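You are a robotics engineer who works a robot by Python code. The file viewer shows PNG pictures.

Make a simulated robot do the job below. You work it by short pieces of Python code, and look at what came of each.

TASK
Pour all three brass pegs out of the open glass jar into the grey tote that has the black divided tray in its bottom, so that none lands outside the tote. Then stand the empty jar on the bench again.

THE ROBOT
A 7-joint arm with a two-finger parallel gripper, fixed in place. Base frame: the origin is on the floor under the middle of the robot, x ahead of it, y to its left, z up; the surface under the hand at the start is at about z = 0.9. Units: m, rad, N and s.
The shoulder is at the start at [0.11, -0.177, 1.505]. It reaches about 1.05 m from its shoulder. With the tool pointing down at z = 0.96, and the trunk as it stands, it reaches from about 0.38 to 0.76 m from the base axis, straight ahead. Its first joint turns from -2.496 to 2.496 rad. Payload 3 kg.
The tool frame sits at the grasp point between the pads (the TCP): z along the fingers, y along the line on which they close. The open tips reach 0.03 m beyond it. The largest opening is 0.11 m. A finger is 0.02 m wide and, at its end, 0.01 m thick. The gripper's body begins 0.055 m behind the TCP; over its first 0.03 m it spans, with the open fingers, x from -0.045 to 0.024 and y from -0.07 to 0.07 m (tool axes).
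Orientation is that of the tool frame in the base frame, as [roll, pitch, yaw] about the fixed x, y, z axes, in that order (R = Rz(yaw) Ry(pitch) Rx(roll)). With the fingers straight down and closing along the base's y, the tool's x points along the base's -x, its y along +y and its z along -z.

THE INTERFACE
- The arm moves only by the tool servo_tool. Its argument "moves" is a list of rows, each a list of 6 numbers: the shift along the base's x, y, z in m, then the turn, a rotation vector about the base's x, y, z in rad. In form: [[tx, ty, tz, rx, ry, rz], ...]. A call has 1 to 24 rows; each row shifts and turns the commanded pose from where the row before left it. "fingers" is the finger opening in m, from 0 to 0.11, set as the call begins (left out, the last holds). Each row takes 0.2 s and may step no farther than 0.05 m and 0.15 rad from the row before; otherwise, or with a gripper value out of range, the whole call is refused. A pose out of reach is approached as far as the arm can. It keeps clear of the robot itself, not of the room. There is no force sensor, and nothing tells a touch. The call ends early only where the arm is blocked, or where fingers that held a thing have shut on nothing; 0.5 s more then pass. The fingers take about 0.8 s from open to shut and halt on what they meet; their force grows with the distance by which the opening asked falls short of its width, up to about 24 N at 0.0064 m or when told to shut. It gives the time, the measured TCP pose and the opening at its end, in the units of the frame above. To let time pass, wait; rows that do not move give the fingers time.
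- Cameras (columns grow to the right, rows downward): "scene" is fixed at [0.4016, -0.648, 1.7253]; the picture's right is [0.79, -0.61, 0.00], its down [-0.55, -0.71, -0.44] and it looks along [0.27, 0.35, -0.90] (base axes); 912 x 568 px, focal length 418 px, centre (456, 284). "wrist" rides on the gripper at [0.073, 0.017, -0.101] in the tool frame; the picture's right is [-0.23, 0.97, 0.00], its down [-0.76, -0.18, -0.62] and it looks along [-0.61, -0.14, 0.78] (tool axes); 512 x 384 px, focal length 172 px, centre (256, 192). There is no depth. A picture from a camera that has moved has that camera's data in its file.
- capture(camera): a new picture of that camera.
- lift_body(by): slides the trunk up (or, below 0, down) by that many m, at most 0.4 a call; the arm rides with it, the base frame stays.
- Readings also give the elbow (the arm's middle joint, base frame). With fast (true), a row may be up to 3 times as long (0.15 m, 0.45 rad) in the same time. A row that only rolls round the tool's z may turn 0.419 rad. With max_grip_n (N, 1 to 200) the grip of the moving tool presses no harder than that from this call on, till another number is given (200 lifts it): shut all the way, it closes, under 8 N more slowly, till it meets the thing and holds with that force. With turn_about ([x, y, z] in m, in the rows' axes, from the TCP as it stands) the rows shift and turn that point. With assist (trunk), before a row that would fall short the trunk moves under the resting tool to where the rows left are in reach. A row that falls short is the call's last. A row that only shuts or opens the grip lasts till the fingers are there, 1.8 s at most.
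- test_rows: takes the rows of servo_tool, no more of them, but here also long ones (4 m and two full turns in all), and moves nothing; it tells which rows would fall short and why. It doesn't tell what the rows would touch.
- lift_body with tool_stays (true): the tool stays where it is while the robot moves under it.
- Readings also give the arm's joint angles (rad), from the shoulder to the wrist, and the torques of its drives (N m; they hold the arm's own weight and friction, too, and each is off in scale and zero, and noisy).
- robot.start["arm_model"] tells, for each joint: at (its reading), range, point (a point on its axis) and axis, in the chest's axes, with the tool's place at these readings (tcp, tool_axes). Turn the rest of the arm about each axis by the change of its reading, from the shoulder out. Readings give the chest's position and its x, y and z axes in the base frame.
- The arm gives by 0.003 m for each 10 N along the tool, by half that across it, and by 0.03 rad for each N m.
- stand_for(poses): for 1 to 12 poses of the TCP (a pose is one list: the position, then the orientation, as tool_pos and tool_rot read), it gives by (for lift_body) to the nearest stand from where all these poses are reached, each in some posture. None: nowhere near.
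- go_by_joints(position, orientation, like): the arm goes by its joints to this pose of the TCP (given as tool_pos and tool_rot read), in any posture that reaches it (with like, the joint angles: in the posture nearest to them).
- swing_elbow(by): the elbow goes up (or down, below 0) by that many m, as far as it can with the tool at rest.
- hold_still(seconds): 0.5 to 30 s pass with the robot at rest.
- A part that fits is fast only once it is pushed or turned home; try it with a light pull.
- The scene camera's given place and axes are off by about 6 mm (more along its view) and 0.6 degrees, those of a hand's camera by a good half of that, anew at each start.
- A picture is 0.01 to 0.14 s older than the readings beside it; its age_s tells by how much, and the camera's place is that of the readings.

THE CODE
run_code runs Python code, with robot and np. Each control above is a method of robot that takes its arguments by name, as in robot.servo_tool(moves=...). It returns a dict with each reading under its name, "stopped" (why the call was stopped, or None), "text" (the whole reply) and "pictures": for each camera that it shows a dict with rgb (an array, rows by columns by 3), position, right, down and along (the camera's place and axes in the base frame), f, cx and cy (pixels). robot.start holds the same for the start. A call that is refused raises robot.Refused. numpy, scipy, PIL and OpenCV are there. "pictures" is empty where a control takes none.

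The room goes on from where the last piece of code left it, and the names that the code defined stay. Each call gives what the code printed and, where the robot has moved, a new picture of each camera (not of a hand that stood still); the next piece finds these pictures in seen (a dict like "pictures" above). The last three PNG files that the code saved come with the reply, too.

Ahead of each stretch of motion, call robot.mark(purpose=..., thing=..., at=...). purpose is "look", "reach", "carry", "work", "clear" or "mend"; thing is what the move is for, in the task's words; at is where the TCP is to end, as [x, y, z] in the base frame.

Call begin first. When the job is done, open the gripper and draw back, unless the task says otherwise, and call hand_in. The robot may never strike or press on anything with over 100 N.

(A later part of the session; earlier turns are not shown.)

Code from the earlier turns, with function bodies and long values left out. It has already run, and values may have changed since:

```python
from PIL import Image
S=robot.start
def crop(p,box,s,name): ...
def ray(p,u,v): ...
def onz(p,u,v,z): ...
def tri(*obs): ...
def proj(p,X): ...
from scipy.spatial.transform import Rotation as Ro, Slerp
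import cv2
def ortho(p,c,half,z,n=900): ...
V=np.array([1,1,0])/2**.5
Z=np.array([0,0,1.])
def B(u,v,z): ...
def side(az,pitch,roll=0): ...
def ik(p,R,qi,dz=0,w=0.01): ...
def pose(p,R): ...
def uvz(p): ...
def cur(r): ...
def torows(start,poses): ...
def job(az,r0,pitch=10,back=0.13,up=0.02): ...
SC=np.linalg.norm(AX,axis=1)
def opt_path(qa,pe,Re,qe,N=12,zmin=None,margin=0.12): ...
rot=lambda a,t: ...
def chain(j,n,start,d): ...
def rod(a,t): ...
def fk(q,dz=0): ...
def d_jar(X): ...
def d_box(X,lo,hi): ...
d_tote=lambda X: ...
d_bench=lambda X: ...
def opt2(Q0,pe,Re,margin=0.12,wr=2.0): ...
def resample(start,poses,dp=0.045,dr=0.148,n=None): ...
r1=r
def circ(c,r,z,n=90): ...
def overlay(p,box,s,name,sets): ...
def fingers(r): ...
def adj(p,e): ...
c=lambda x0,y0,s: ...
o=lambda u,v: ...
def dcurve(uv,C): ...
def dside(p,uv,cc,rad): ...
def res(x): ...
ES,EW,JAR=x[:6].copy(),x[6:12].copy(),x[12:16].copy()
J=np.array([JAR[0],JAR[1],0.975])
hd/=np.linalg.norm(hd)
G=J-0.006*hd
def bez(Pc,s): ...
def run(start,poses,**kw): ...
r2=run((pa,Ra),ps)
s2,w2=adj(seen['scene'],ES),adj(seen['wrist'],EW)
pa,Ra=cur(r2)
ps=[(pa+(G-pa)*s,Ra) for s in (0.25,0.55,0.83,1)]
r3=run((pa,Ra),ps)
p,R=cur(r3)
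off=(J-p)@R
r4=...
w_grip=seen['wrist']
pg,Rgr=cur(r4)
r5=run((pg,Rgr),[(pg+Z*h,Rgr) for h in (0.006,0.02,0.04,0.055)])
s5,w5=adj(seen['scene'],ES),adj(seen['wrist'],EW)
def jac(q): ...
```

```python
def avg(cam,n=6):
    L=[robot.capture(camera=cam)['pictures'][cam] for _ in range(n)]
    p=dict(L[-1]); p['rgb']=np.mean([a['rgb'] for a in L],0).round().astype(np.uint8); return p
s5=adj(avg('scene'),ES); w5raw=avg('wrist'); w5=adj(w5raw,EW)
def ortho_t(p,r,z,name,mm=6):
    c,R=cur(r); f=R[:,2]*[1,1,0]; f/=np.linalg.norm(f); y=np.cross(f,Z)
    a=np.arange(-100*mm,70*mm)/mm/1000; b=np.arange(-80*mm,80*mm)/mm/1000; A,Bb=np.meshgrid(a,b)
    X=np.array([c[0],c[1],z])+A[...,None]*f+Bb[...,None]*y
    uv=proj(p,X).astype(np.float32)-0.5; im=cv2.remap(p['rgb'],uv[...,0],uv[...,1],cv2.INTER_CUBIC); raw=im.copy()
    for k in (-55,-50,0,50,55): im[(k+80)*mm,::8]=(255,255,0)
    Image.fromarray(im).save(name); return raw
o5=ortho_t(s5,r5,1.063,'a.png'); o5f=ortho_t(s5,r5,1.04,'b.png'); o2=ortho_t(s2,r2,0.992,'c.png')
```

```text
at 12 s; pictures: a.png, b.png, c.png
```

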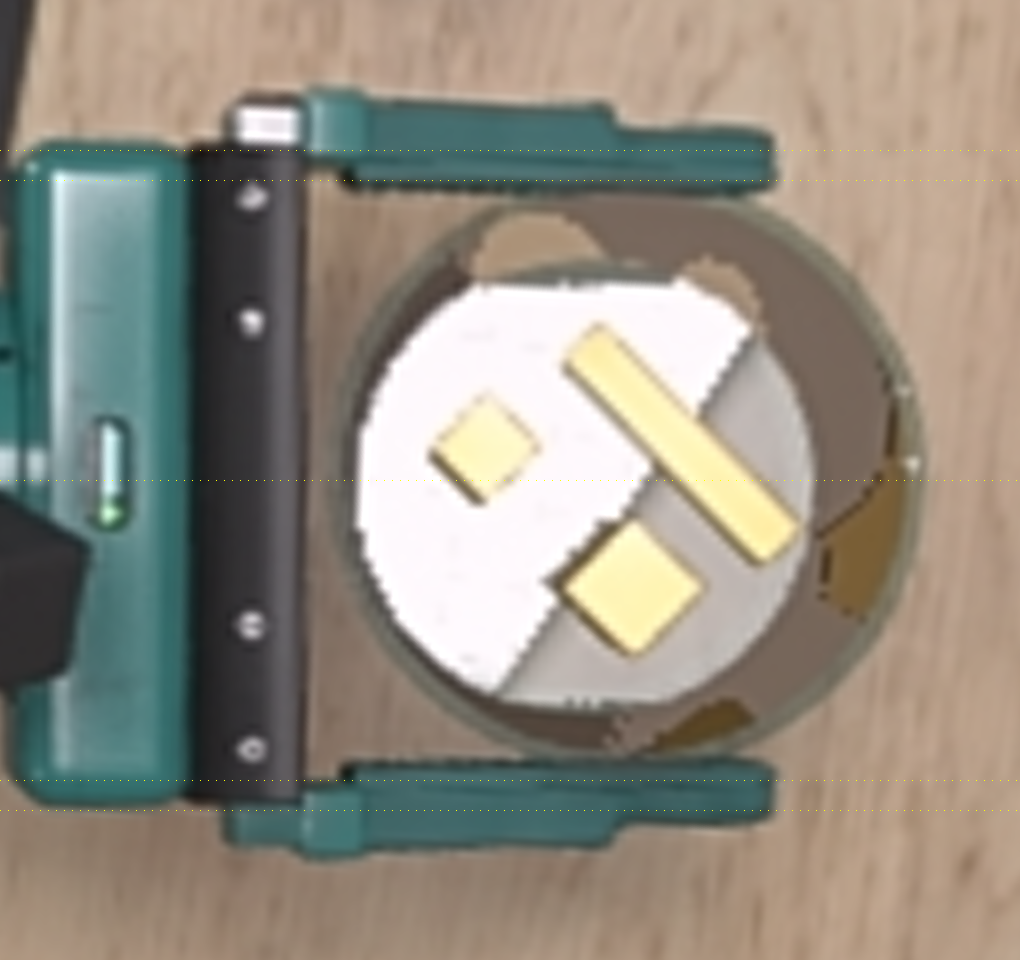

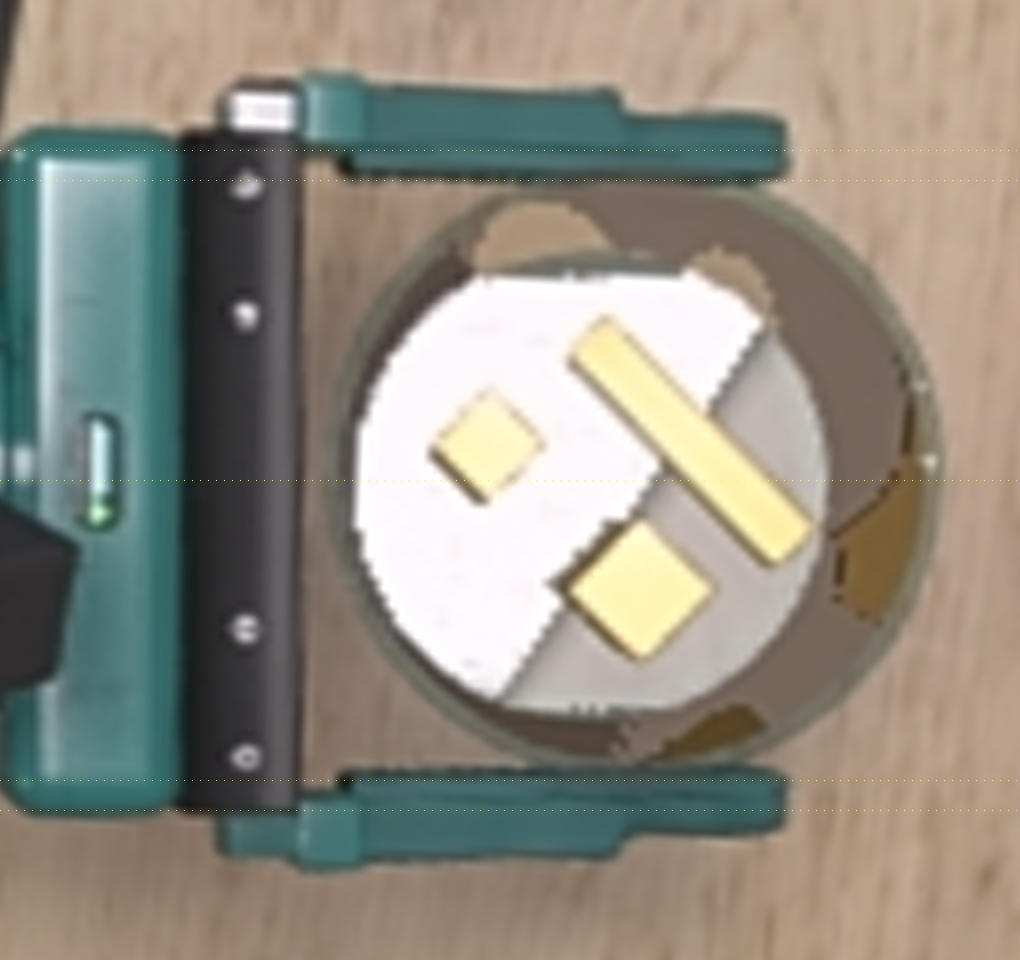

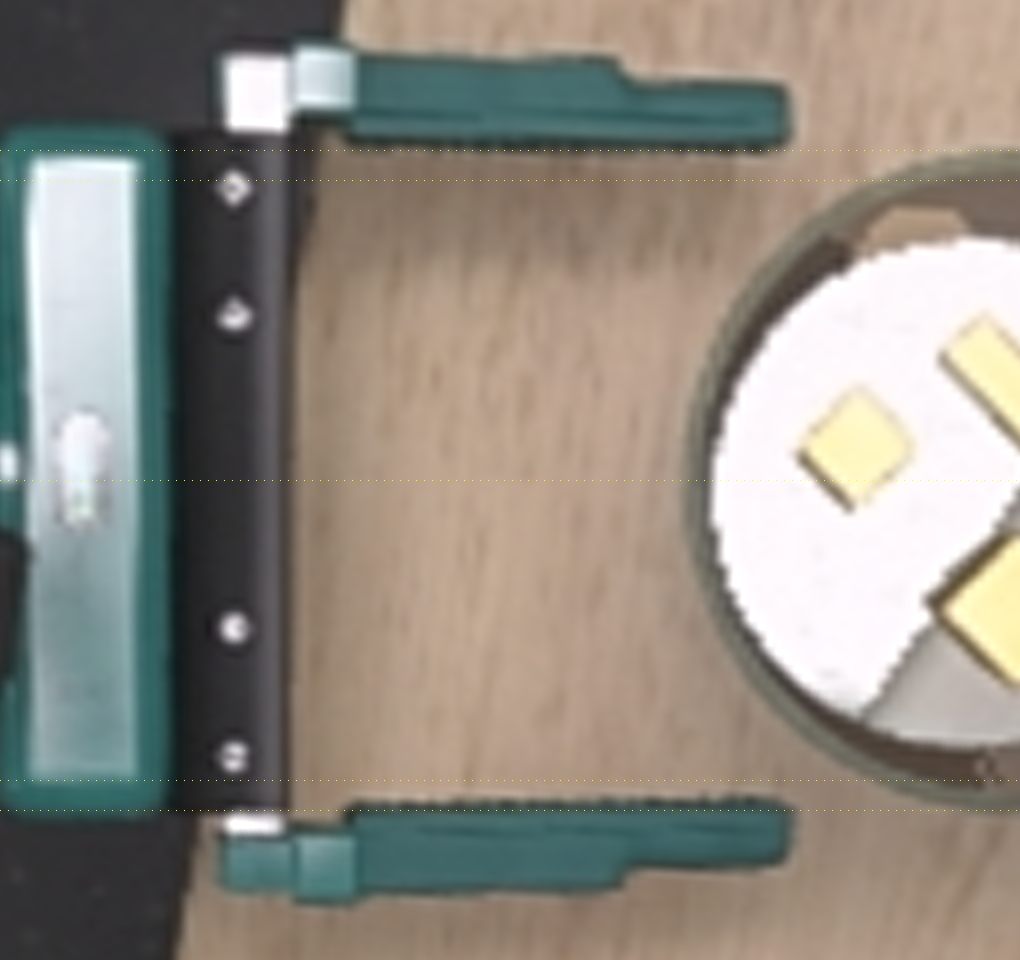

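```python
for a,b,n in ((r3,r4,'closed'),(r3,r5,'lifted')):
    q=np.array(b['joint angles']); Jv=jac(q); dt=np.array(b['joint torques'])-a['joint torques']
    Rt=np.stack([hd,np.cross(hd,Z),Z],1)
    print(n,dt); print((Jv@Rt).T)
    for nm,M in (('gen',Jv),('per',Jv/SC[:,None])):
        F=np.linalg.lstsq(M@Rt,dt,rcond=None)[0]; print('  ',nm,'fwd,right,up',F,'res',dt-M@Rt@F)
# gravity-only fit on the free readings
def greg(q):
    def pts(q):
        a,b,c=fk(q); return np.r_[c[1:10,2].sum(),c[10:14,2].sum(),(a-0.08*b[:,2])[2]]
    return np.array([(pts(q+1e-5*e)-pts(q-1e-5*e))/2e-5 for e in np.eye(7)])
for r in (S,r1,r2,r3,r4,r5):
    g=greg(np.array(r['joint angles'])); print(np.array(r['joint torques']),' model',(g@[2.5,1.5,7]).round(2),(g@[2.5,1.5,7]/SC).round(2))
crop(w5,(100,90,420,280),4,'a.png')
```

```text
closed [-1.08 -1.31 -0.75 -1.5   0.05 -1.17  0.01]
[[-0.217   0.6819 -0.3479 -0.2573  0.0381 -0.0524 -0.    ]
 [ 0.5406  0.901   0.2772  0.9868 -0.0609  0.7308 -0.    ]
 [-0.0004  1.5015 -0.5828  1.552   0.2173  0.2139 -0.    ]]
   gen fwd,right,up [ 0.1113 -1.8193  0.2012] res [-0.0721 -0.0488 -0.0896  0.0118 -0.1087  0.1225  0.0099]
   per fwd,right,up [ 0.7313 -2.7091 -1.1717] res [ 0.5428 -0.0761 -0.5887 -0.33    0.1119 -0.4137  0.0099]
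lifted [ 1.27 -0.57  0.73  0.95 -0.2   0.9  -0.04]
[[-0.2146  0.6263 -0.2555 -0.3865  0.0381 -0.0346 -0.    ]
 [ 0.5411  0.7414  0.2333  0.9165 -0.1038  0.6833 -0.    ]
 [-0.0004  1.5423 -0.53    1.5407  0.2196  0.329  -0.    ]]
   gen fwd,right,up [-1.2497  1.4553 -0.5308] res [ 0.2141 -0.0476 -0.2102 -0.049   0.1152  0.0369 -0.0399]
   per fwd,right,up [-4.5906  1.0179  0.4682] res [-0.2657 -0.1038  0.1489  0.0929 -0.0224  0.5639 -0.04  ]
[-0.35  9.55  4.12  3.96  0.17 -0.02  0.11]  model [ 0.02 24.25  5.08 14.55 -0.01  1.36  0.  ] [ 0.02  8.08  2.54  3.64 -0.01  0.45  0.  ]
[-0.73  4.01 -2.8   4.12  1.83  0.29  0.12]  model [-0.    9.02 -4.2  14.03  1.47  1.17 -0.  ] [-0.    3.01 -2.1   3.51  1.47  0.39 -0.  ]
[-0.85  6.01 -3.45  3.81  1.61  0.23  0.11]  model [-0.   13.7  -5.1  15.25  1.31  1.23 -0.  ] [-0.    4.57 -2.55  3.81  1.31  0.41 -0.  ]
[-0.89  7.74 -4.12  4.44  1.55  0.07  0.14]  model [-0.01 16.83 -5.92 15.63  1.19  1.17 -0.  ] [-0.01  5.61 -2.96  3.91  1.19  0.39 -0.  ]
[-1.97  6.43 -4.87  2.94  1.6  -1.1   0.15]  model [-0.01 16.83 -5.91 15.64  1.19  1.18 -0.  ] [-0.01  5.61 -2.96  3.91  1.19  0.39 -0.  ]
[ 0.38  7.17 -3.39  5.39  1.35  0.97  0.1 ]  model [-0.01 17.37 -5.47 15.42  1.21  1.78 -0.  ] [-0.01  5.79 -2.74  3.86  1.21  0.59 -0.  ]
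at 12 s; pictures: a.png
```

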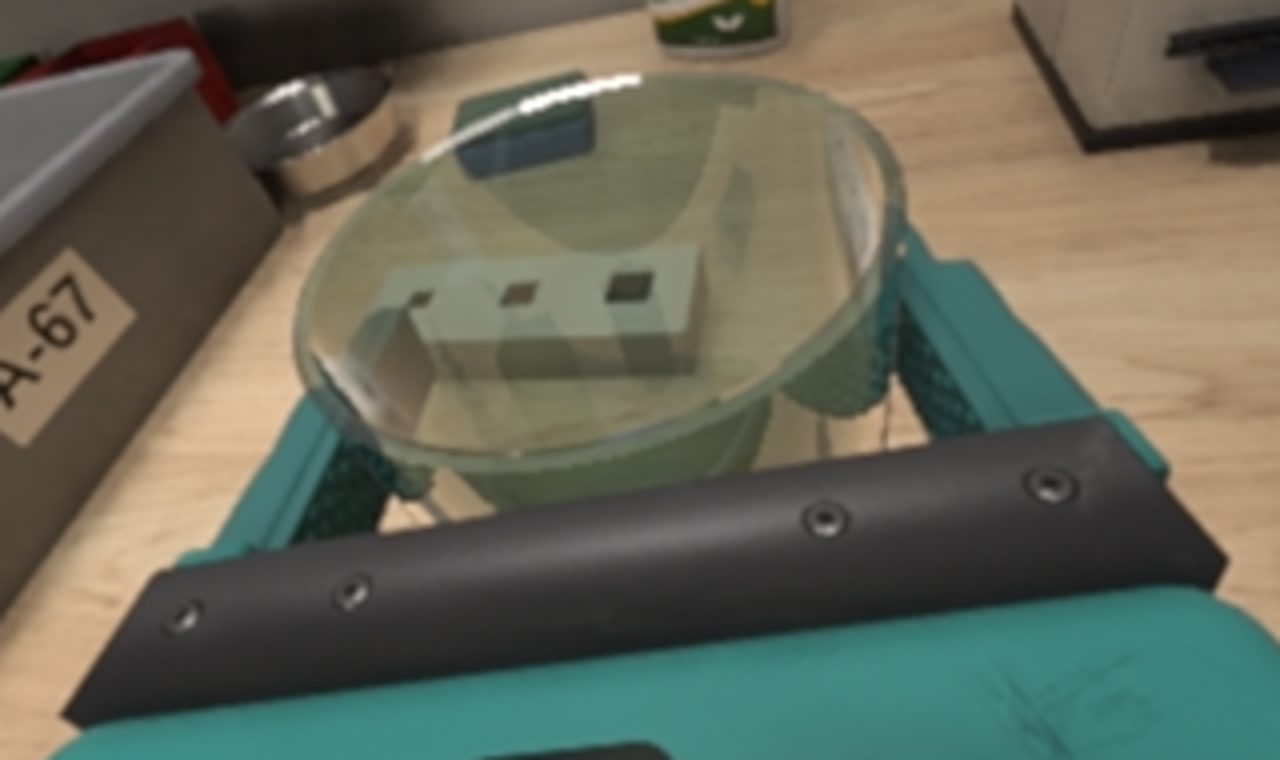

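```python
Rt=np.stack([hd,np.cross(hd,Z),Z],1)
def force(b,a=r3):
    q=np.array(b['joint angles']); qa=np.array(a['joint angles'])
    dg=1.3*((greg(q)-greg(qa))@[2.5,1.5,7])/SC
    dt=np.array(b['joint torques'])-a['joint torques']-dg; M=jac(q)@Rt
    F=np.linalg.lstsq(M,dt,rcond=None)[0]; return F.round(2),(dt-M@F).round(2)
robot.mark(purpose='mend',thing='open glass jar',at=[float(x) for x in G])
r6=robot.servo_tool(moves=[[0,0,-0.0015,0,0,0]]*2,fingers=0.0); print(r6['text']); print(force(r5),force(r6))
```

```text
t: 12.7
tool_pos: [0.4308, -0.6668, 1.031]
tool_rot: [-3.121, -1.397, -0.63]
finger_gap: 0.0989
joint angles: [1.478, 0.007, -0.262, 0.475, 0.663, -0.379, 2.007]
joint torques: [1.14, 1.61, -0.78, -1.64, 0.32, 0.11, 0.1]
elbow: [0.2242, -0.3239, 1.021]
joints allow a turn about the tool's z of: [1.396, -6.283]
trunk travel left (down, up): [-0.812, 0.078]
chest position: [0.0006, -0.0026, 1.4206]
chest axes: [[1.0, 0.0001, -0.0006], [-0.0001, 1.0, 0.0017], [0.0006, -0.0017, 1.0]]
(array([-1.62,  1.02, -0.31]), array([ 0.37, -0.06, -0.37, -0.06,  0.01, -0.01, -0.04])) (array([ 0.02,  2.55, -5.36]), array([ 0.65, -0.01, -0.38, -0.1 ,  0.18, -0.21, -0.04]))
at 13 s; pictures: scene, wrist
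```

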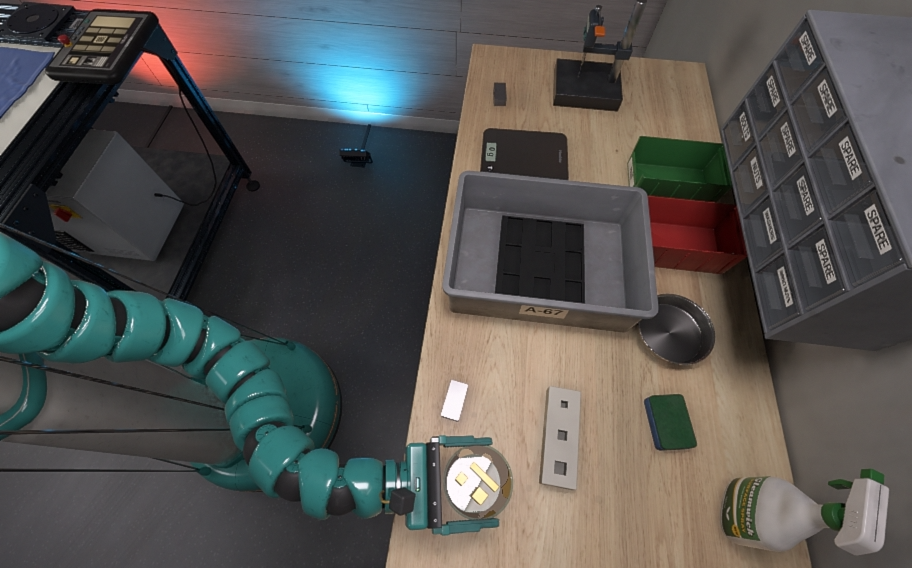

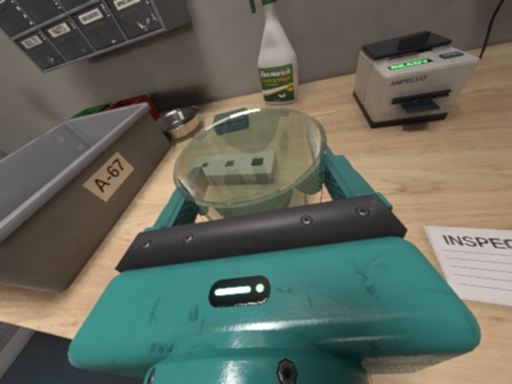

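```python
w6=seen['wrist']
def shift(a,b,box=(185,100,320,150)):
    A=cv2.cvtColor(a['rgb'],cv2.COLOR_RGB2GRAY).astype(np.float32); Bq=cv2.cvtColor(b['rgb'],cv2.COLOR_RGB2GRAY).astype(np.float32)
    x0,y0,x1,y1=box; W=np.array([[1,0,x0],[0,1,y0]],np.float32)
    cc,W=cv2.findTransformECC(A[y0:y1,x0:x1].copy(),Bq,W,cv2.MOTION_TRANSLATION); return (W[:,2]-[x0,y0]).round(2),round(cc,3)
print('near rim',shift(w5raw,w6,(225,190,280,204)),'block',shift(w5raw,w6,(200,150,280,188)),'far',shift(w5raw,w6,(260,50,300,100)))
r7=robot.servo_tool(moves=[[0,0,-0.002,0,0,0]]*3); print(r7['text']); print(force(r7))
w7=robot.capture(camera='wrist')['pictures']['wrist']
print('near rim',shift(w5raw,w7,(225,190,280,204)),'block',shift(w5raw,w7,(200,150,280,188)),'far',shift(w5raw,w7,(260,50,300,100)))
```

```text
near rim (array([-0.04, -0.01]), 0.996) block (array([0.02, 0.02]), 0.999) far (array([0.07, 0.05]), 0.999)
t: 13.6
tool_pos: [0.4306, -0.6669, 1.0309]
tool_rot: [-3.111, -1.402, -0.64]
finger_gap: 0.099
joint angles: [1.484, 0.009, -0.26, 0.471, 0.674, -0.375, 2.0]
joint torques: [5.65, -14.28, 7.83, -16.92, -2.85, -1.17, 0.03]
elbow: [0.226, -0.322, 1.0171]
joints allow a turn about the tool's z of: [1.396, -6.283]
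trunk travel left (down, up): [-0.812, 0.078]
chest position: [-0.0006, 0.0001, 1.4202]
chest axes: [[1.0, 0.0003, -0.0003], [-0.0003, 1.0, 0.0001], [0.0003, -0.0001, 1.0]]
(array([ -0.05,   8.5 , -18.71]), array([ 1.91,  0.26, -0.39, -0.2 ,  0.54, -1.31, -0.11]))
near rim (array([-0.35, -0.38]), 0.986) block (array([0.06, 0.48]), 0.996) far (array([-0.08,  1.  ]), 0.998)
at 14 s; pictures: scene, wrist
```

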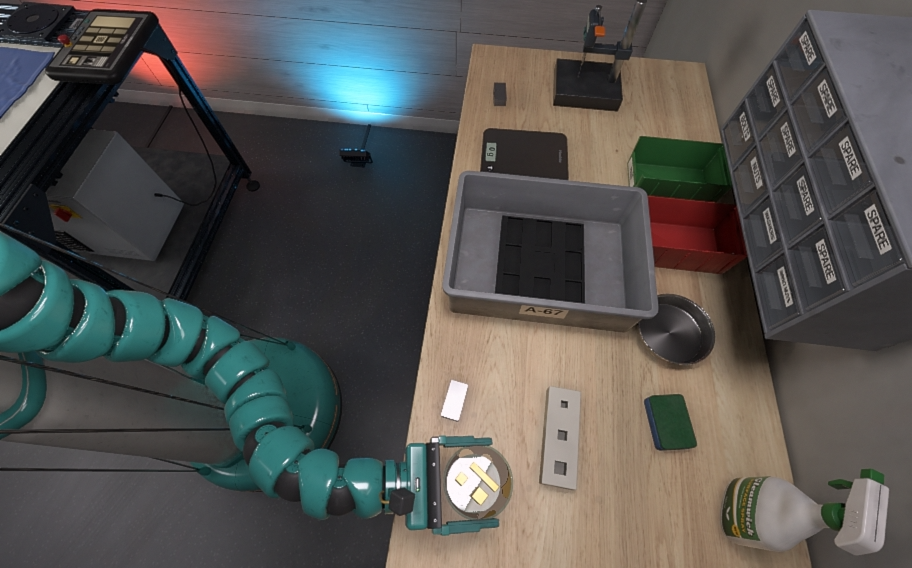

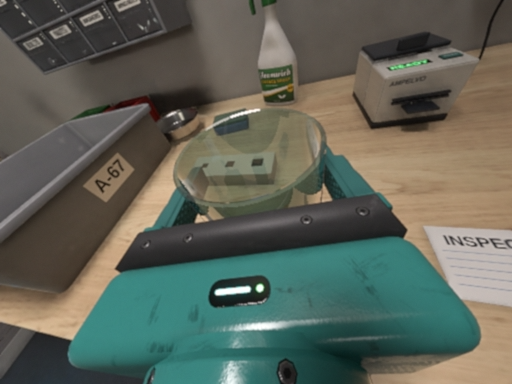

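```python
G2=np.array([0.4308,-0.6668,0.968])
robot.mark(purpose='mend',thing='open glass jar',at=[float(x) for x in G2])
r8=robot.servo_tool(moves=[[0,0,0.0045,0,0,0]]*2); print(r8['t'],r8['tool_pos'],force(r8))
r9=robot.servo_tool(moves=[[0]*6],fingers=0.11); print(r9['t'],r9['tool_pos'],r9['finger_gap'],force(r9))
if r9['finger_gap']>0.108:
    dz=G2[2]-r9['tool_pos'][2]
    r10=robot.servo_tool(moves=[[0,0,float(dz*s),0,0,0] for s in (0.2,0.3,0.3,0.15,0.05)]); print(r10['text'])
    r11=robot.servo_tool(moves=[[0]*6],fingers=0.0); print(r11['t'],r11['tool_pos'],r11['finger_gap'],force(r11,r10))
    for k in range(5):
        r12=robot.hold_still(seconds=0.5); print(r12['t'],r12['tool_pos'],r12['finger_gap'],force(r12,r10))
        if r12['finger_gap']<=0.0990: break
```

```text
14.2 [0.4305, -0.6671, 1.031] (array([ 0.57,  3.03, -0.04]), array([ 0.59, -0.01, -0.32, -0.09,  0.18, -0.21, -0.02]))
15.0 [0.4291, -0.6673, 1.0322] 0.11 (array([-0.62, -0.12,  0.11]), array([-0.39,  0.05,  0.34,  0.07, -0.08,  0.04, -0.06]))
t: 16.4
tool_pos: [0.4286, -0.6682, 0.9677]
tool_rot: [3.131, -1.397, -0.596]
finger_gap: 0.11
joint angles: [1.538, 0.007, -0.229, 0.415, 0.836, -0.335, 1.808]
joint torques: [-0.93, 7.77, -4.21, 5.06, 1.45, 0.15, 0.06]
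elbow: [0.215, -0.3188, 0.9935]
joints allow a turn about the tool's z of: [1.745, -5.236]
trunk travel left (down, up): [-0.812, 0.078]
chest position: [0.0008, -0.0029, 1.4215]
chest axes: [[1.0, 0.0, -0.0007], [0.0, 1.0, 0.0023], [0.0007, -0.0023, 1.0]]
17.7 [0.4286, -0.6684, 0.9675] 0.0991 (array([-0.35, -1.43, -0.26]), array([ 0.31,  0.12,  0.13, -0.04,  0.13, -0.37,  0.05]))
18.2 [0.4286, -0.6684, 0.9675] 0.0991 (array([-0.23, -1.76, -0.53]), array([ 0.  ,  0.01,  0.06, -0.02,  0.25,  0.01, -0.05]))
18.7 [0.4286, -0.6684, 0.9675] 0.0991 (array([-0.41, -1.85, -0.21]), array([ 0.2 ,  0.1 ,  0.14, -0.03,  0.18, -0.27,  0.06]))
19.2 [0.4287, -0.6683, 0.9675] 0.0991 (array([-0.47, -1.79,  0.02]), array([-0.13, -0.06, -0.06,  0.01,  0.03,  0.19,  0.02]))
19.7 [0.4287, -0.6683, 0.9675] 0.0991 (array([ 0.6 , -1.46, -0.23]), array([-0.  ,  0.11,  0.23,  0.01,  0.02, -0.24,  0.12]))
20.2 [0.4287, -0.6683, 0.9675] 0.0991 (array([ 0.55, -1.13, -0.73]), array([ 0.33,  0.07,  0.03, -0.05,  0.17, -0.27,  0.06]))
at 20 s; pictures: scene, wrist
```

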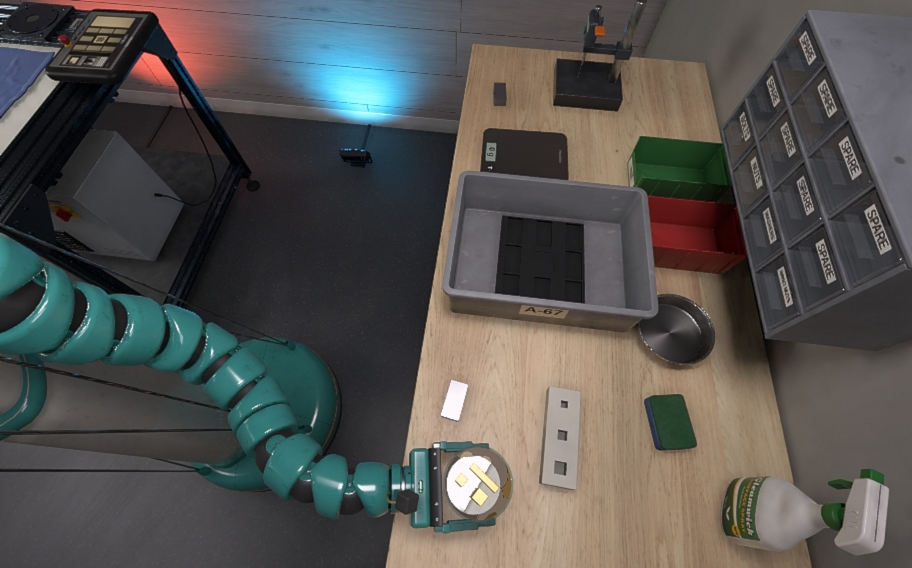

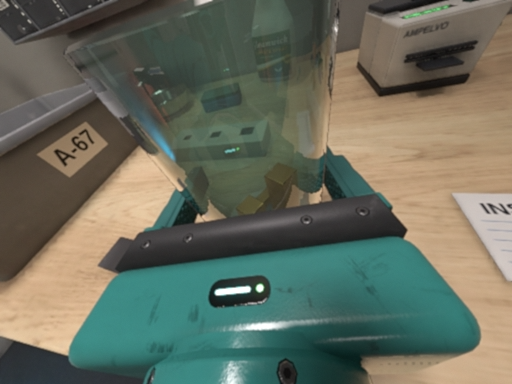

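```python
w_grip2=seen['wrist']; s_grip2=seen['scene']
robot.mark(purpose='carry',thing='open glass jar',at=[float(x) for x in B(0.9,0.18,1.125)])
r13=robot.servo_tool(moves=[[0,0,h,0,0,0] for h in (0.002,0.003,0.005,0.005)],fingers=0.0); print(r13['text']); print(force(r13,r10))
```

```text
t: 21.3
tool_pos: [0.4293, -0.6664, 0.9833]
tool_rot: [-3.141, -1.391, -0.606]
finger_gap: 0.0991
joint angles: [1.524, 0.005, -0.239, 0.435, 0.78, -0.347, 1.866]
joint torques: [-0.15, 16.78, -7.81, 15.67, 3.07, 1.62, 0.01]
elbow: [0.2169, -0.3173, 1.001]
joints allow a turn about the tool's z of: [1.571, -5.411]
trunk travel left (down, up): [-0.812, 0.078]
chest position: [0.002, -0.0033, 1.4201]
chest axes: [[1.0, 0.0, -0.0011], [0.0, 1.0, 0.0028], [0.0011, -0.0028, 1.0]]
(array([-1.5 , -0.19,  6.74]), array([ 0.56, -0.01, -0.28, -0.09,  0.18, -0.16, -0.05]))
at 21 s; pictures: scene, wrist
```

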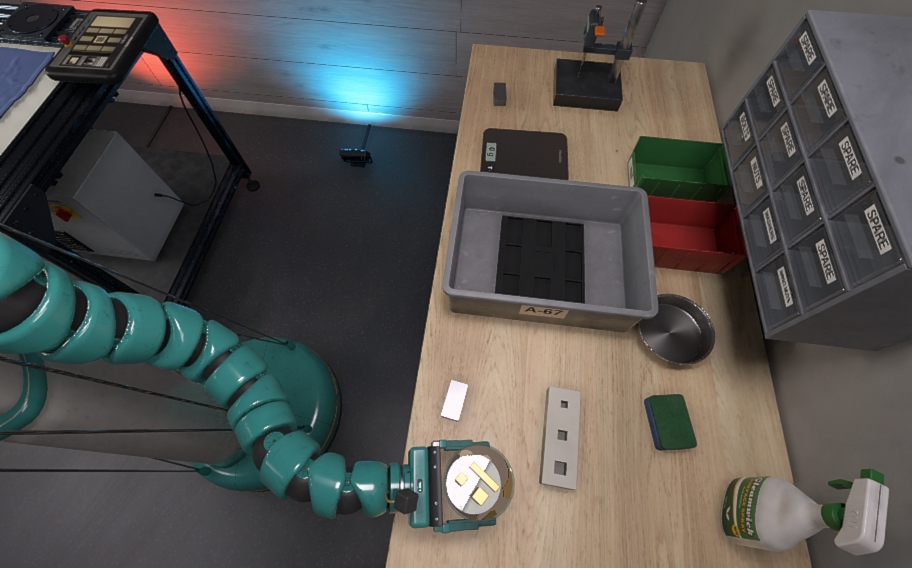

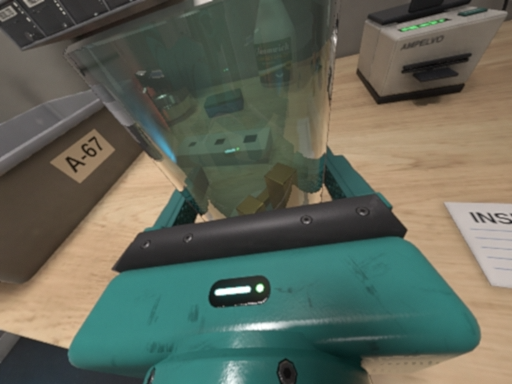

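```python
w13=seen['wrist']
pg,Rgr=cur(r12); Jn=np.array([0.4346,-0.6703])
JC=(np.array([*Jn,pg[2]])-pg)@Rgr; JA=Z@Rgr
JP=np.vstack([(circ(Jn,0.05,z,25)-pg)@Rgr for z in np.linspace(0.9,1.063,17)]); RIM=(circ(Jn,0.048,1.063,73)-pg)@Rgr
HP2=np.array([[sx*0.01,sy*0.066,z] for sx in(-1,1) for sy in(-1,1) for z in np.linspace(-0.06,0.03,7)]+[[x,y,z] for x in(-0.045,-0.01,0.024) for y in(-0.065,0,0.065) for z in(-0.055,-0.08,-0.1)]+[[0.073+a,0.017+b,-0.101+c_] for a in(-.02,.02) for b in(-.02,.02) for c_ in(-.02,.02)]+[[0.05*np.cos(a),0.05*np.sin(a),z] for a in np.linspace(0,6.28,16) for z in np.linspace(-0.1,-0.2,6)])
def d_walls(X):
    return np.min([d_box(X,(0.68,0.14,0.9),(1.08,0.158,1.021)),d_box(X,(0.68,0.424,0.9),(1.08,0.443,1.021)),d_box(X,(0.68,0.14,0.9),(0.698,0.443,1.021)),d_box(X,(1.062,0.14,0.9),(1.08,0.443,1.021))],0)
d_blk=lambda X:np.minimum(d_box(X,(0.895,-0.16,0.9),(0.965,0.02,0.93)),d_box(X,(0.7,-0.07,0.9),(0.76,0.01,0.92)))
def report(ps,q):
    pp=None
    for a,b in ps:
        q,e=ik(a,b,q,0,0.02); A=fk(q)[2]; A=np.vstack([A[:-1]+(A[1:]-A[:-1])*s for s in(0,.33,.66)])
        Xj=a+JP@b.T; Xh=a+HP2@b.T; rim=a+RIM@b.T; lip=rim[np.argmin(rim[:,2])]; ax=b@JA
        print(uvz(a).round(3),'tilt %3.0f'%np.degrees(np.arccos(ax[2])),'dir',uvz(ax)[:2].round(2),'lip',uvz(lip).round(3),'jar %.3f hand %.3f arm %.3f blk %.3f'%(d_walls(Xj).min(),d_walls(Xh).min(),d_walls(A).min()-0.055,d_blk(Xj).min()),q.round(2),round(e,3))
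    return q
pa,Ra=cur(r13); Rfix=side(-35,10).T@Ra
ease=lambda s:s*s*(3-2*s)
K=[(0,0.895,0.175,1.125),]
P70=B(0.895,0.175,1.122)
N=20; carry=[]
for i in range(1,N+1):
    s=ease(i/N)*0.7+0.3*i/N
    p=bez([pa,pa+Z*0.07+V*0.01,B(0.86,0.03,1.135),P70],s)
    k=np.clip((i/N-0.35)/0.65,0,1); k=0.5*k+0.5*ease(k)
    carry.append((p,side(-35+3*s,10+4*k,-70*k)@Rfix))
qq=report(carry,np.array(r13['joint angles']))
def pourpose(roll):
    kn=[70,90,110,125,140,155]
    return B(np.interp(roll,kn,[0.895,0.9,0.905,0.905,0.905,0.905]),np.interp(roll,kn,[0.175,0.19,0.218,0.238,0.255,0.27]),np.interp(roll,kn,[1.122,1.11,1.09,1.088,1.088,1.088])),side(-32,np.interp(roll,[70,110],[14,16]),-roll)@Rfix
print(); qq=report([pourpose(a) for a in range(80,151,10)],qq)
rw=np.array(torows((pa,Ra),carry)); print(np.linalg.norm(rw[:,:3],axis=1),np.linalg.norm(rw[:,3:],axis=1))
```

```text
[ 0.775 -0.167  0.988] tilt   0 dir [ 0. -0.] lip [ 0.829 -0.168  1.083] jar 0.254 hand 0.236 arm 0.284 blk 0.046 [ 1.52  0.01 -0.24  0.44  0.77 -0.35  1.88] 0.0
[ 0.775 -0.165  0.994] tilt   0 dir [ 0. -0.] lip [ 0.829 -0.166  1.089] jar 0.252 hand 0.234 arm 0.282 blk 0.045 [ 1.51  0.01 -0.24  0.44  0.75 -0.35  1.9 ] 0.0
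[ 0.777 -0.161  1.002] tilt   0 dir [ 0. -0.] lip [ 0.83  -0.162  1.097] jar 0.248 hand 0.230 arm 0.279 blk 0.043 [ 1.49  0.01 -0.24  0.45  0.73 -0.36  1.93] 0.0
[ 0.779 -0.155  1.012] tilt   0 dir [ 0. -0.] lip [ 0.833 -0.156  1.107] jar 0.242 hand 0.224 arm 0.273 blk 0.043 [ 1.47  0.01 -0.25  0.46  0.7  -0.36  1.96] 0.0
[ 0.783 -0.145  1.023] tilt   0 dir [ 0. -0.] lip [ 0.836 -0.146  1.118] jar 0.233 hand 0.215 arm 0.264 blk 0.045 [ 1.43  0.01 -0.26  0.47  0.65 -0.36  2.  ] 0.0
[ 0.788 -0.133  1.035] tilt   0 dir [ 0. -0.] lip [ 0.841 -0.133  1.13 ] jar 0.220 hand 0.202 arm 0.253 blk 0.051 [ 1.39  0.01 -0.27  0.48  0.6  -0.36  2.04] 0.0
[ 0.794 -0.116  1.047] tilt   0 dir [ 0. -0.] lip [ 0.848 -0.117  1.142] jar 0.203 hand 0.186 arm 0.238 blk 0.060 [ 1.33  0.01 -0.28  0.49  0.54 -0.36  2.09] 0.0
[ 0.802 -0.096  1.06 ] tilt   3 dir [-0.    0.06] lip [ 0.802 -0.04   1.152] jar 0.185 hand 0.168 arm 0.221 blk 0.071 [ 1.26  0.02 -0.29  0.49  0.47 -0.35  2.09] 0.0
[ 0.812 -0.073  1.072] tilt   7 dir [-0.02  0.13] lip [ 0.809 -0.01   1.16 ] jar 0.165 hand 0.147 arm 0.202 blk 0.079 [ 1.19  0.03 -0.29  0.5   0.39 -0.35  2.09] 0.0
[ 0.822 -0.047  1.084] tilt  13 dir [-0.03  0.22] lip [0.817 0.023 1.166] jar 0.143 hand 0.126 arm 0.182 blk 0.086 [ 1.1   0.04 -0.29  0.5   0.3  -0.34  2.08] 0.0
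[ 0.832 -0.019  1.094] tilt  18 dir [-0.05  0.31] lip [0.825 0.058 1.169] jar 0.121 hand 0.103 arm 0.162 blk 0.092 [ 1.03  0.05 -0.28  0.5   0.21 -0.33  2.07] 0.0
[0.843 0.009 1.103] tilt  25 dir [-0.08  0.41] lip [0.832 0.094 1.169] jar 0.100 hand 0.082 arm 0.144 blk 0.096 [ 0.95  0.07 -0.28  0.49  0.12 -0.32  2.05] 0.0
[0.853 0.038 1.111] tilt  31 dir [-0.1   0.51] lip [0.839 0.129 1.167] jar 0.080 hand 0.063 arm 0.127 blk 0.104 [ 0.88  0.08 -0.27  0.48  0.04 -0.31  2.02] 0.0
[0.863 0.066 1.116] tilt  38 dir [-0.13  0.6 ] lip [0.845 0.162 1.161] jar 0.064 hand 0.049 arm 0.113 blk 0.114 [ 0.82  0.1  -0.26  0.47 -0.04 -0.3   2.  ] 0.0
[0.871 0.092 1.12 ] tilt  44 dir [-0.16  0.68] lip [0.854 0.193 1.154] jar 0.050 hand 0.040 arm 0.102 blk 0.124 [ 0.77  0.11 -0.25  0.46 -0.11 -0.29  1.97] 0.0
[0.879 0.115 1.122] tilt  50 dir [-0.2   0.74] lip [0.858 0.22  1.144] jar 0.040 hand 0.038 arm 0.094 blk 0.134 [ 0.72  0.13 -0.24  0.44 -0.17 -0.28  1.95] 0.0
[0.885 0.136 1.123] tilt  56 dir [-0.22  0.8 ] lip [0.861 0.241 1.135] jar 0.033 hand 0.037 arm 0.089 blk 0.144 [ 0.68  0.14 -0.22  0.43 -0.23 -0.28  1.92] 0.0
[0.889 0.153 1.123] tilt  61 dir [-0.25  0.84] lip [0.864 0.258 1.125] jar 0.029 hand 0.039 arm 0.086 blk 0.152 [ 0.65  0.15 -0.21  0.42 -0.27 -0.27  1.89] 0.0
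[0.893 0.166 1.123] tilt  65 dir [-0.27  0.87] lip [0.865 0.271 1.117] jar 0.027 hand 0.040 arm 0.085 blk 0.159 [ 0.62  0.16 -0.2   0.41 -0.3  -0.27  1.87] 0.0
[0.895 0.175 1.122] tilt  68 dir [-0.29  0.88] lip [0.866 0.279 1.11 ] jar 0.027 hand 0.041 arm 0.085 blk 0.163 [ 0.6   0.17 -0.19  0.4  -0.32 -0.26  1.85] 0.0

[0.897 0.182 1.116] tilt  78 dir [-0.34  0.92] lip [0.868 0.283 1.086] jar 0.030 hand 0.037 arm 0.080 blk 0.163 [ 0.57  0.17 -0.17  0.39 -0.32 -0.26  1.73] 0.0
[0.9  0.19 1.11] tilt  87 dir [-0.38  0.92] lip [0.868 0.282 1.063] jar 0.033 hand 0.030 arm 0.075 blk 0.165 [ 0.54  0.18 -0.14  0.39 -0.33 -0.26  1.61] 0.0
[0.902 0.204 1.1  ] tilt  97 dir [-0.42  0.9 ] lip [0.868 0.286 1.038] jar 0.031 hand 0.028 arm 0.067 blk 0.171 [ 0.5   0.18 -0.12  0.37 -0.35 -0.25  1.51] 0.0
[0.905 0.218 1.09 ] tilt 106 dir [-0.46  0.84] lip [0.872 0.289 1.014] jar 0.032 hand 0.028 arm 0.061 blk 0.179 [ 0.45  0.19 -0.1   0.35 -0.38 -0.24  1.42] 0.0
[0.905 0.231 1.089] tilt 115 dir [-0.48  0.76] lip [0.876 0.289 1.001] jar 0.042 hand 0.034 arm 0.063 blk 0.196 [ 0.41  0.2  -0.08  0.35 -0.41 -0.24  1.31] 0.0
[0.905 0.244 1.088] tilt 124 dir [-0.5   0.66] lip [0.877 0.285 0.991] jar 0.055 hand 0.042 arm 0.067 blk 0.214 [ 0.37  0.2  -0.06  0.34 -0.43 -0.24  1.19] 0.0
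[0.905 0.255 1.088] tilt 133 dir [-0.51  0.53] lip [0.886 0.284 0.985] jar 0.066 hand 0.052 arm 0.067 blk 0.231 [ 0.33  0.21 -0.04  0.33 -0.45 -0.24  1.07] 0.0
[0.905 0.265 1.088] tilt 141 dir [-0.5   0.39] lip [0.891 0.279 0.98 ] jar 0.074 hand 0.058 arm 0.067 blk 0.239 [ 0.3   0.22 -0.02  0.32 -0.47 -0.24  0.94] 0.0
[0.0043 0.0066 0.009  0.0118 0.0149 0.0183 0.0218 0.025  0.0279 0.0301
 0.0314 0.0318 0.0313 0.0299 0.0277 0.0249 0.0215 0.0177 0.0135 0.0091] [0.0011 0.0015 0.002  0.0024 0.0027 0.003  0.0032 0.0581 0.0764 0.0915
 0.1032 0.1116 0.1166 0.1182 0.1165 0.1115 0.103  0.0913 0.0761 0.0576]
at 21 s; pictures: none, as the robot has not moved
```

```python
def go(start,poses,**kw):
    r=robot.servo_tool(moves=torows(start,poses),**kw); p,R=cur(r)
    print(r['text'],'\nstopped',r['stopped'],'err',p-poses[-1][0],Ro.from_matrix(R@poses[-1][1].T).as_rotvec(),'force',force(r,r10)); return r
robot.mark(purpose='carry',thing='open glass jar',at=[float(x) for x in P70])
r14=go((pa,Ra),carry,fingers=0.0)
```

```text
t: 26.4
tool_pos: [0.7561, -0.5106, 1.1219]
tool_rot: [1.837, -0.338, 0.923]
finger_gap: 0.0991
joint angles: [0.555, 0.166, -0.143, 0.412, -0.269, -0.272, 1.894]
joint torques: [-0.47, 26.64, -2.34, 18.83, 0.14, 6.16, 0.02]
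elbow: [0.3976, -0.2825, 1.0852]
joints allow a turn about the tool's z of: [1.571, -5.76]
trunk travel left (down, up): [-0.812, 0.078]
chest position: [0.0027, -0.0037, 1.4202]
chest axes: [[1.0, 0.0, -0.0024], [0.0, 1.0, 0.0025], [0.0024, -0.0025, 1.0]] 
stopped None err [-0.0005 -0.0015 -0.0001] [ 0.0014 -0.0013  0.0036] force (array([0.42, 0.17, 6.48]), array([ 0.28,  0.05, -0.23,  0.04,  0.2 , -0.28, -0.04]))
at 26 s; pictures: scene, wrist
```

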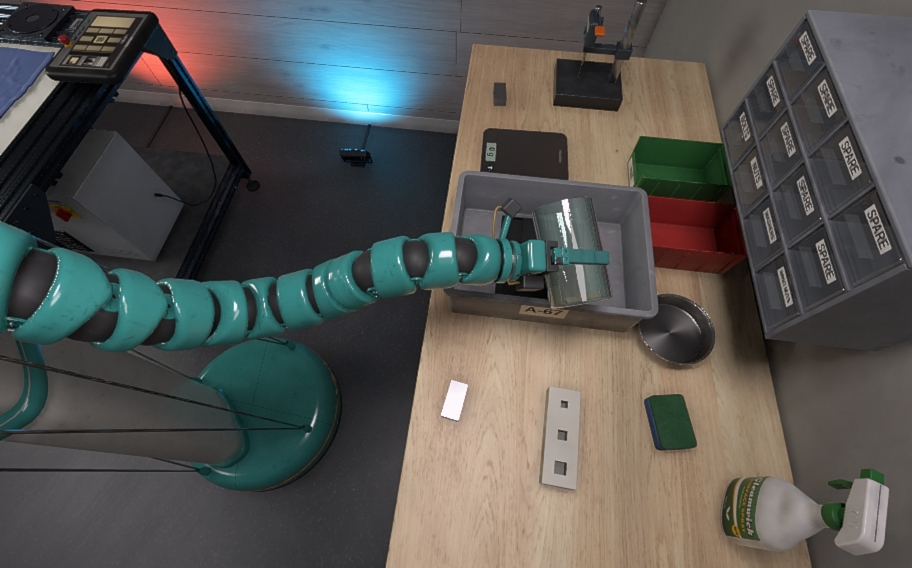

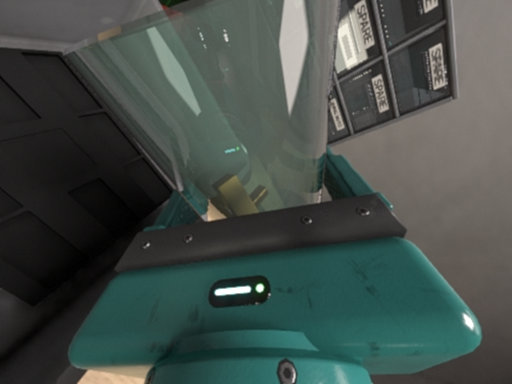

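```python
angs=[74,80,86,92,97,101,105,108,111,114,117,120,123,126,129,132,134]
ps=[pourpose(a) for a in angs]; ps+=[ps[-1]]
robot.mark(purpose='work',thing='pour the brass pegs from the jar into the grey tote',at=[float(x) for x in ps[-1][0]])
r15=go(carry[-1],ps,fingers=0.0); last=ps[-1]
s15=robot.capture(camera='scene')['pictures']['scene']; w15=robot.capture(camera='wrist')['pictures']['wrist']
crop(s15,(430,160,670,340),5,'a.png'); crop(w15,(0,0,400,280),3,'b.png')
```

```text
t: 30.1
tool_pos: [0.8152, -0.4652, 1.0865]
tool_rot: [1.948, 0.733, 1.272]
finger_gap: 0.0991
joint angles: [0.182, 0.202, 0.105, 0.339, -0.288, -0.248, 1.255]
joint torques: [-0.26, 20.33, 2.86, 12.82, -0.49, 3.1, 0.1]
elbow: [0.4231, -0.2884, 1.0879]
joints allow a turn about the tool's z of: [1.92, -4.538]
trunk travel left (down, up): [-0.812, 0.078]
chest position: [0.0027, -0.0033, 1.4206]
chest axes: [[1.0, 0.0, -0.0022], [0.0, 1.0, 0.0021], [0.0022, -0.0021, 1.0]] 
stopped None err [-0.0002 -0.0008 -0.0015] [ 0.0001 -0.0027  0.008 ] force (array([-0.19,  0.81,  3.34]), array([ 0.08,  0.03, -0.01,  0.04,  0.51, -0.17,  0.04]))
at 30 s; pictures: scene, wrist, a.png, b.png
```

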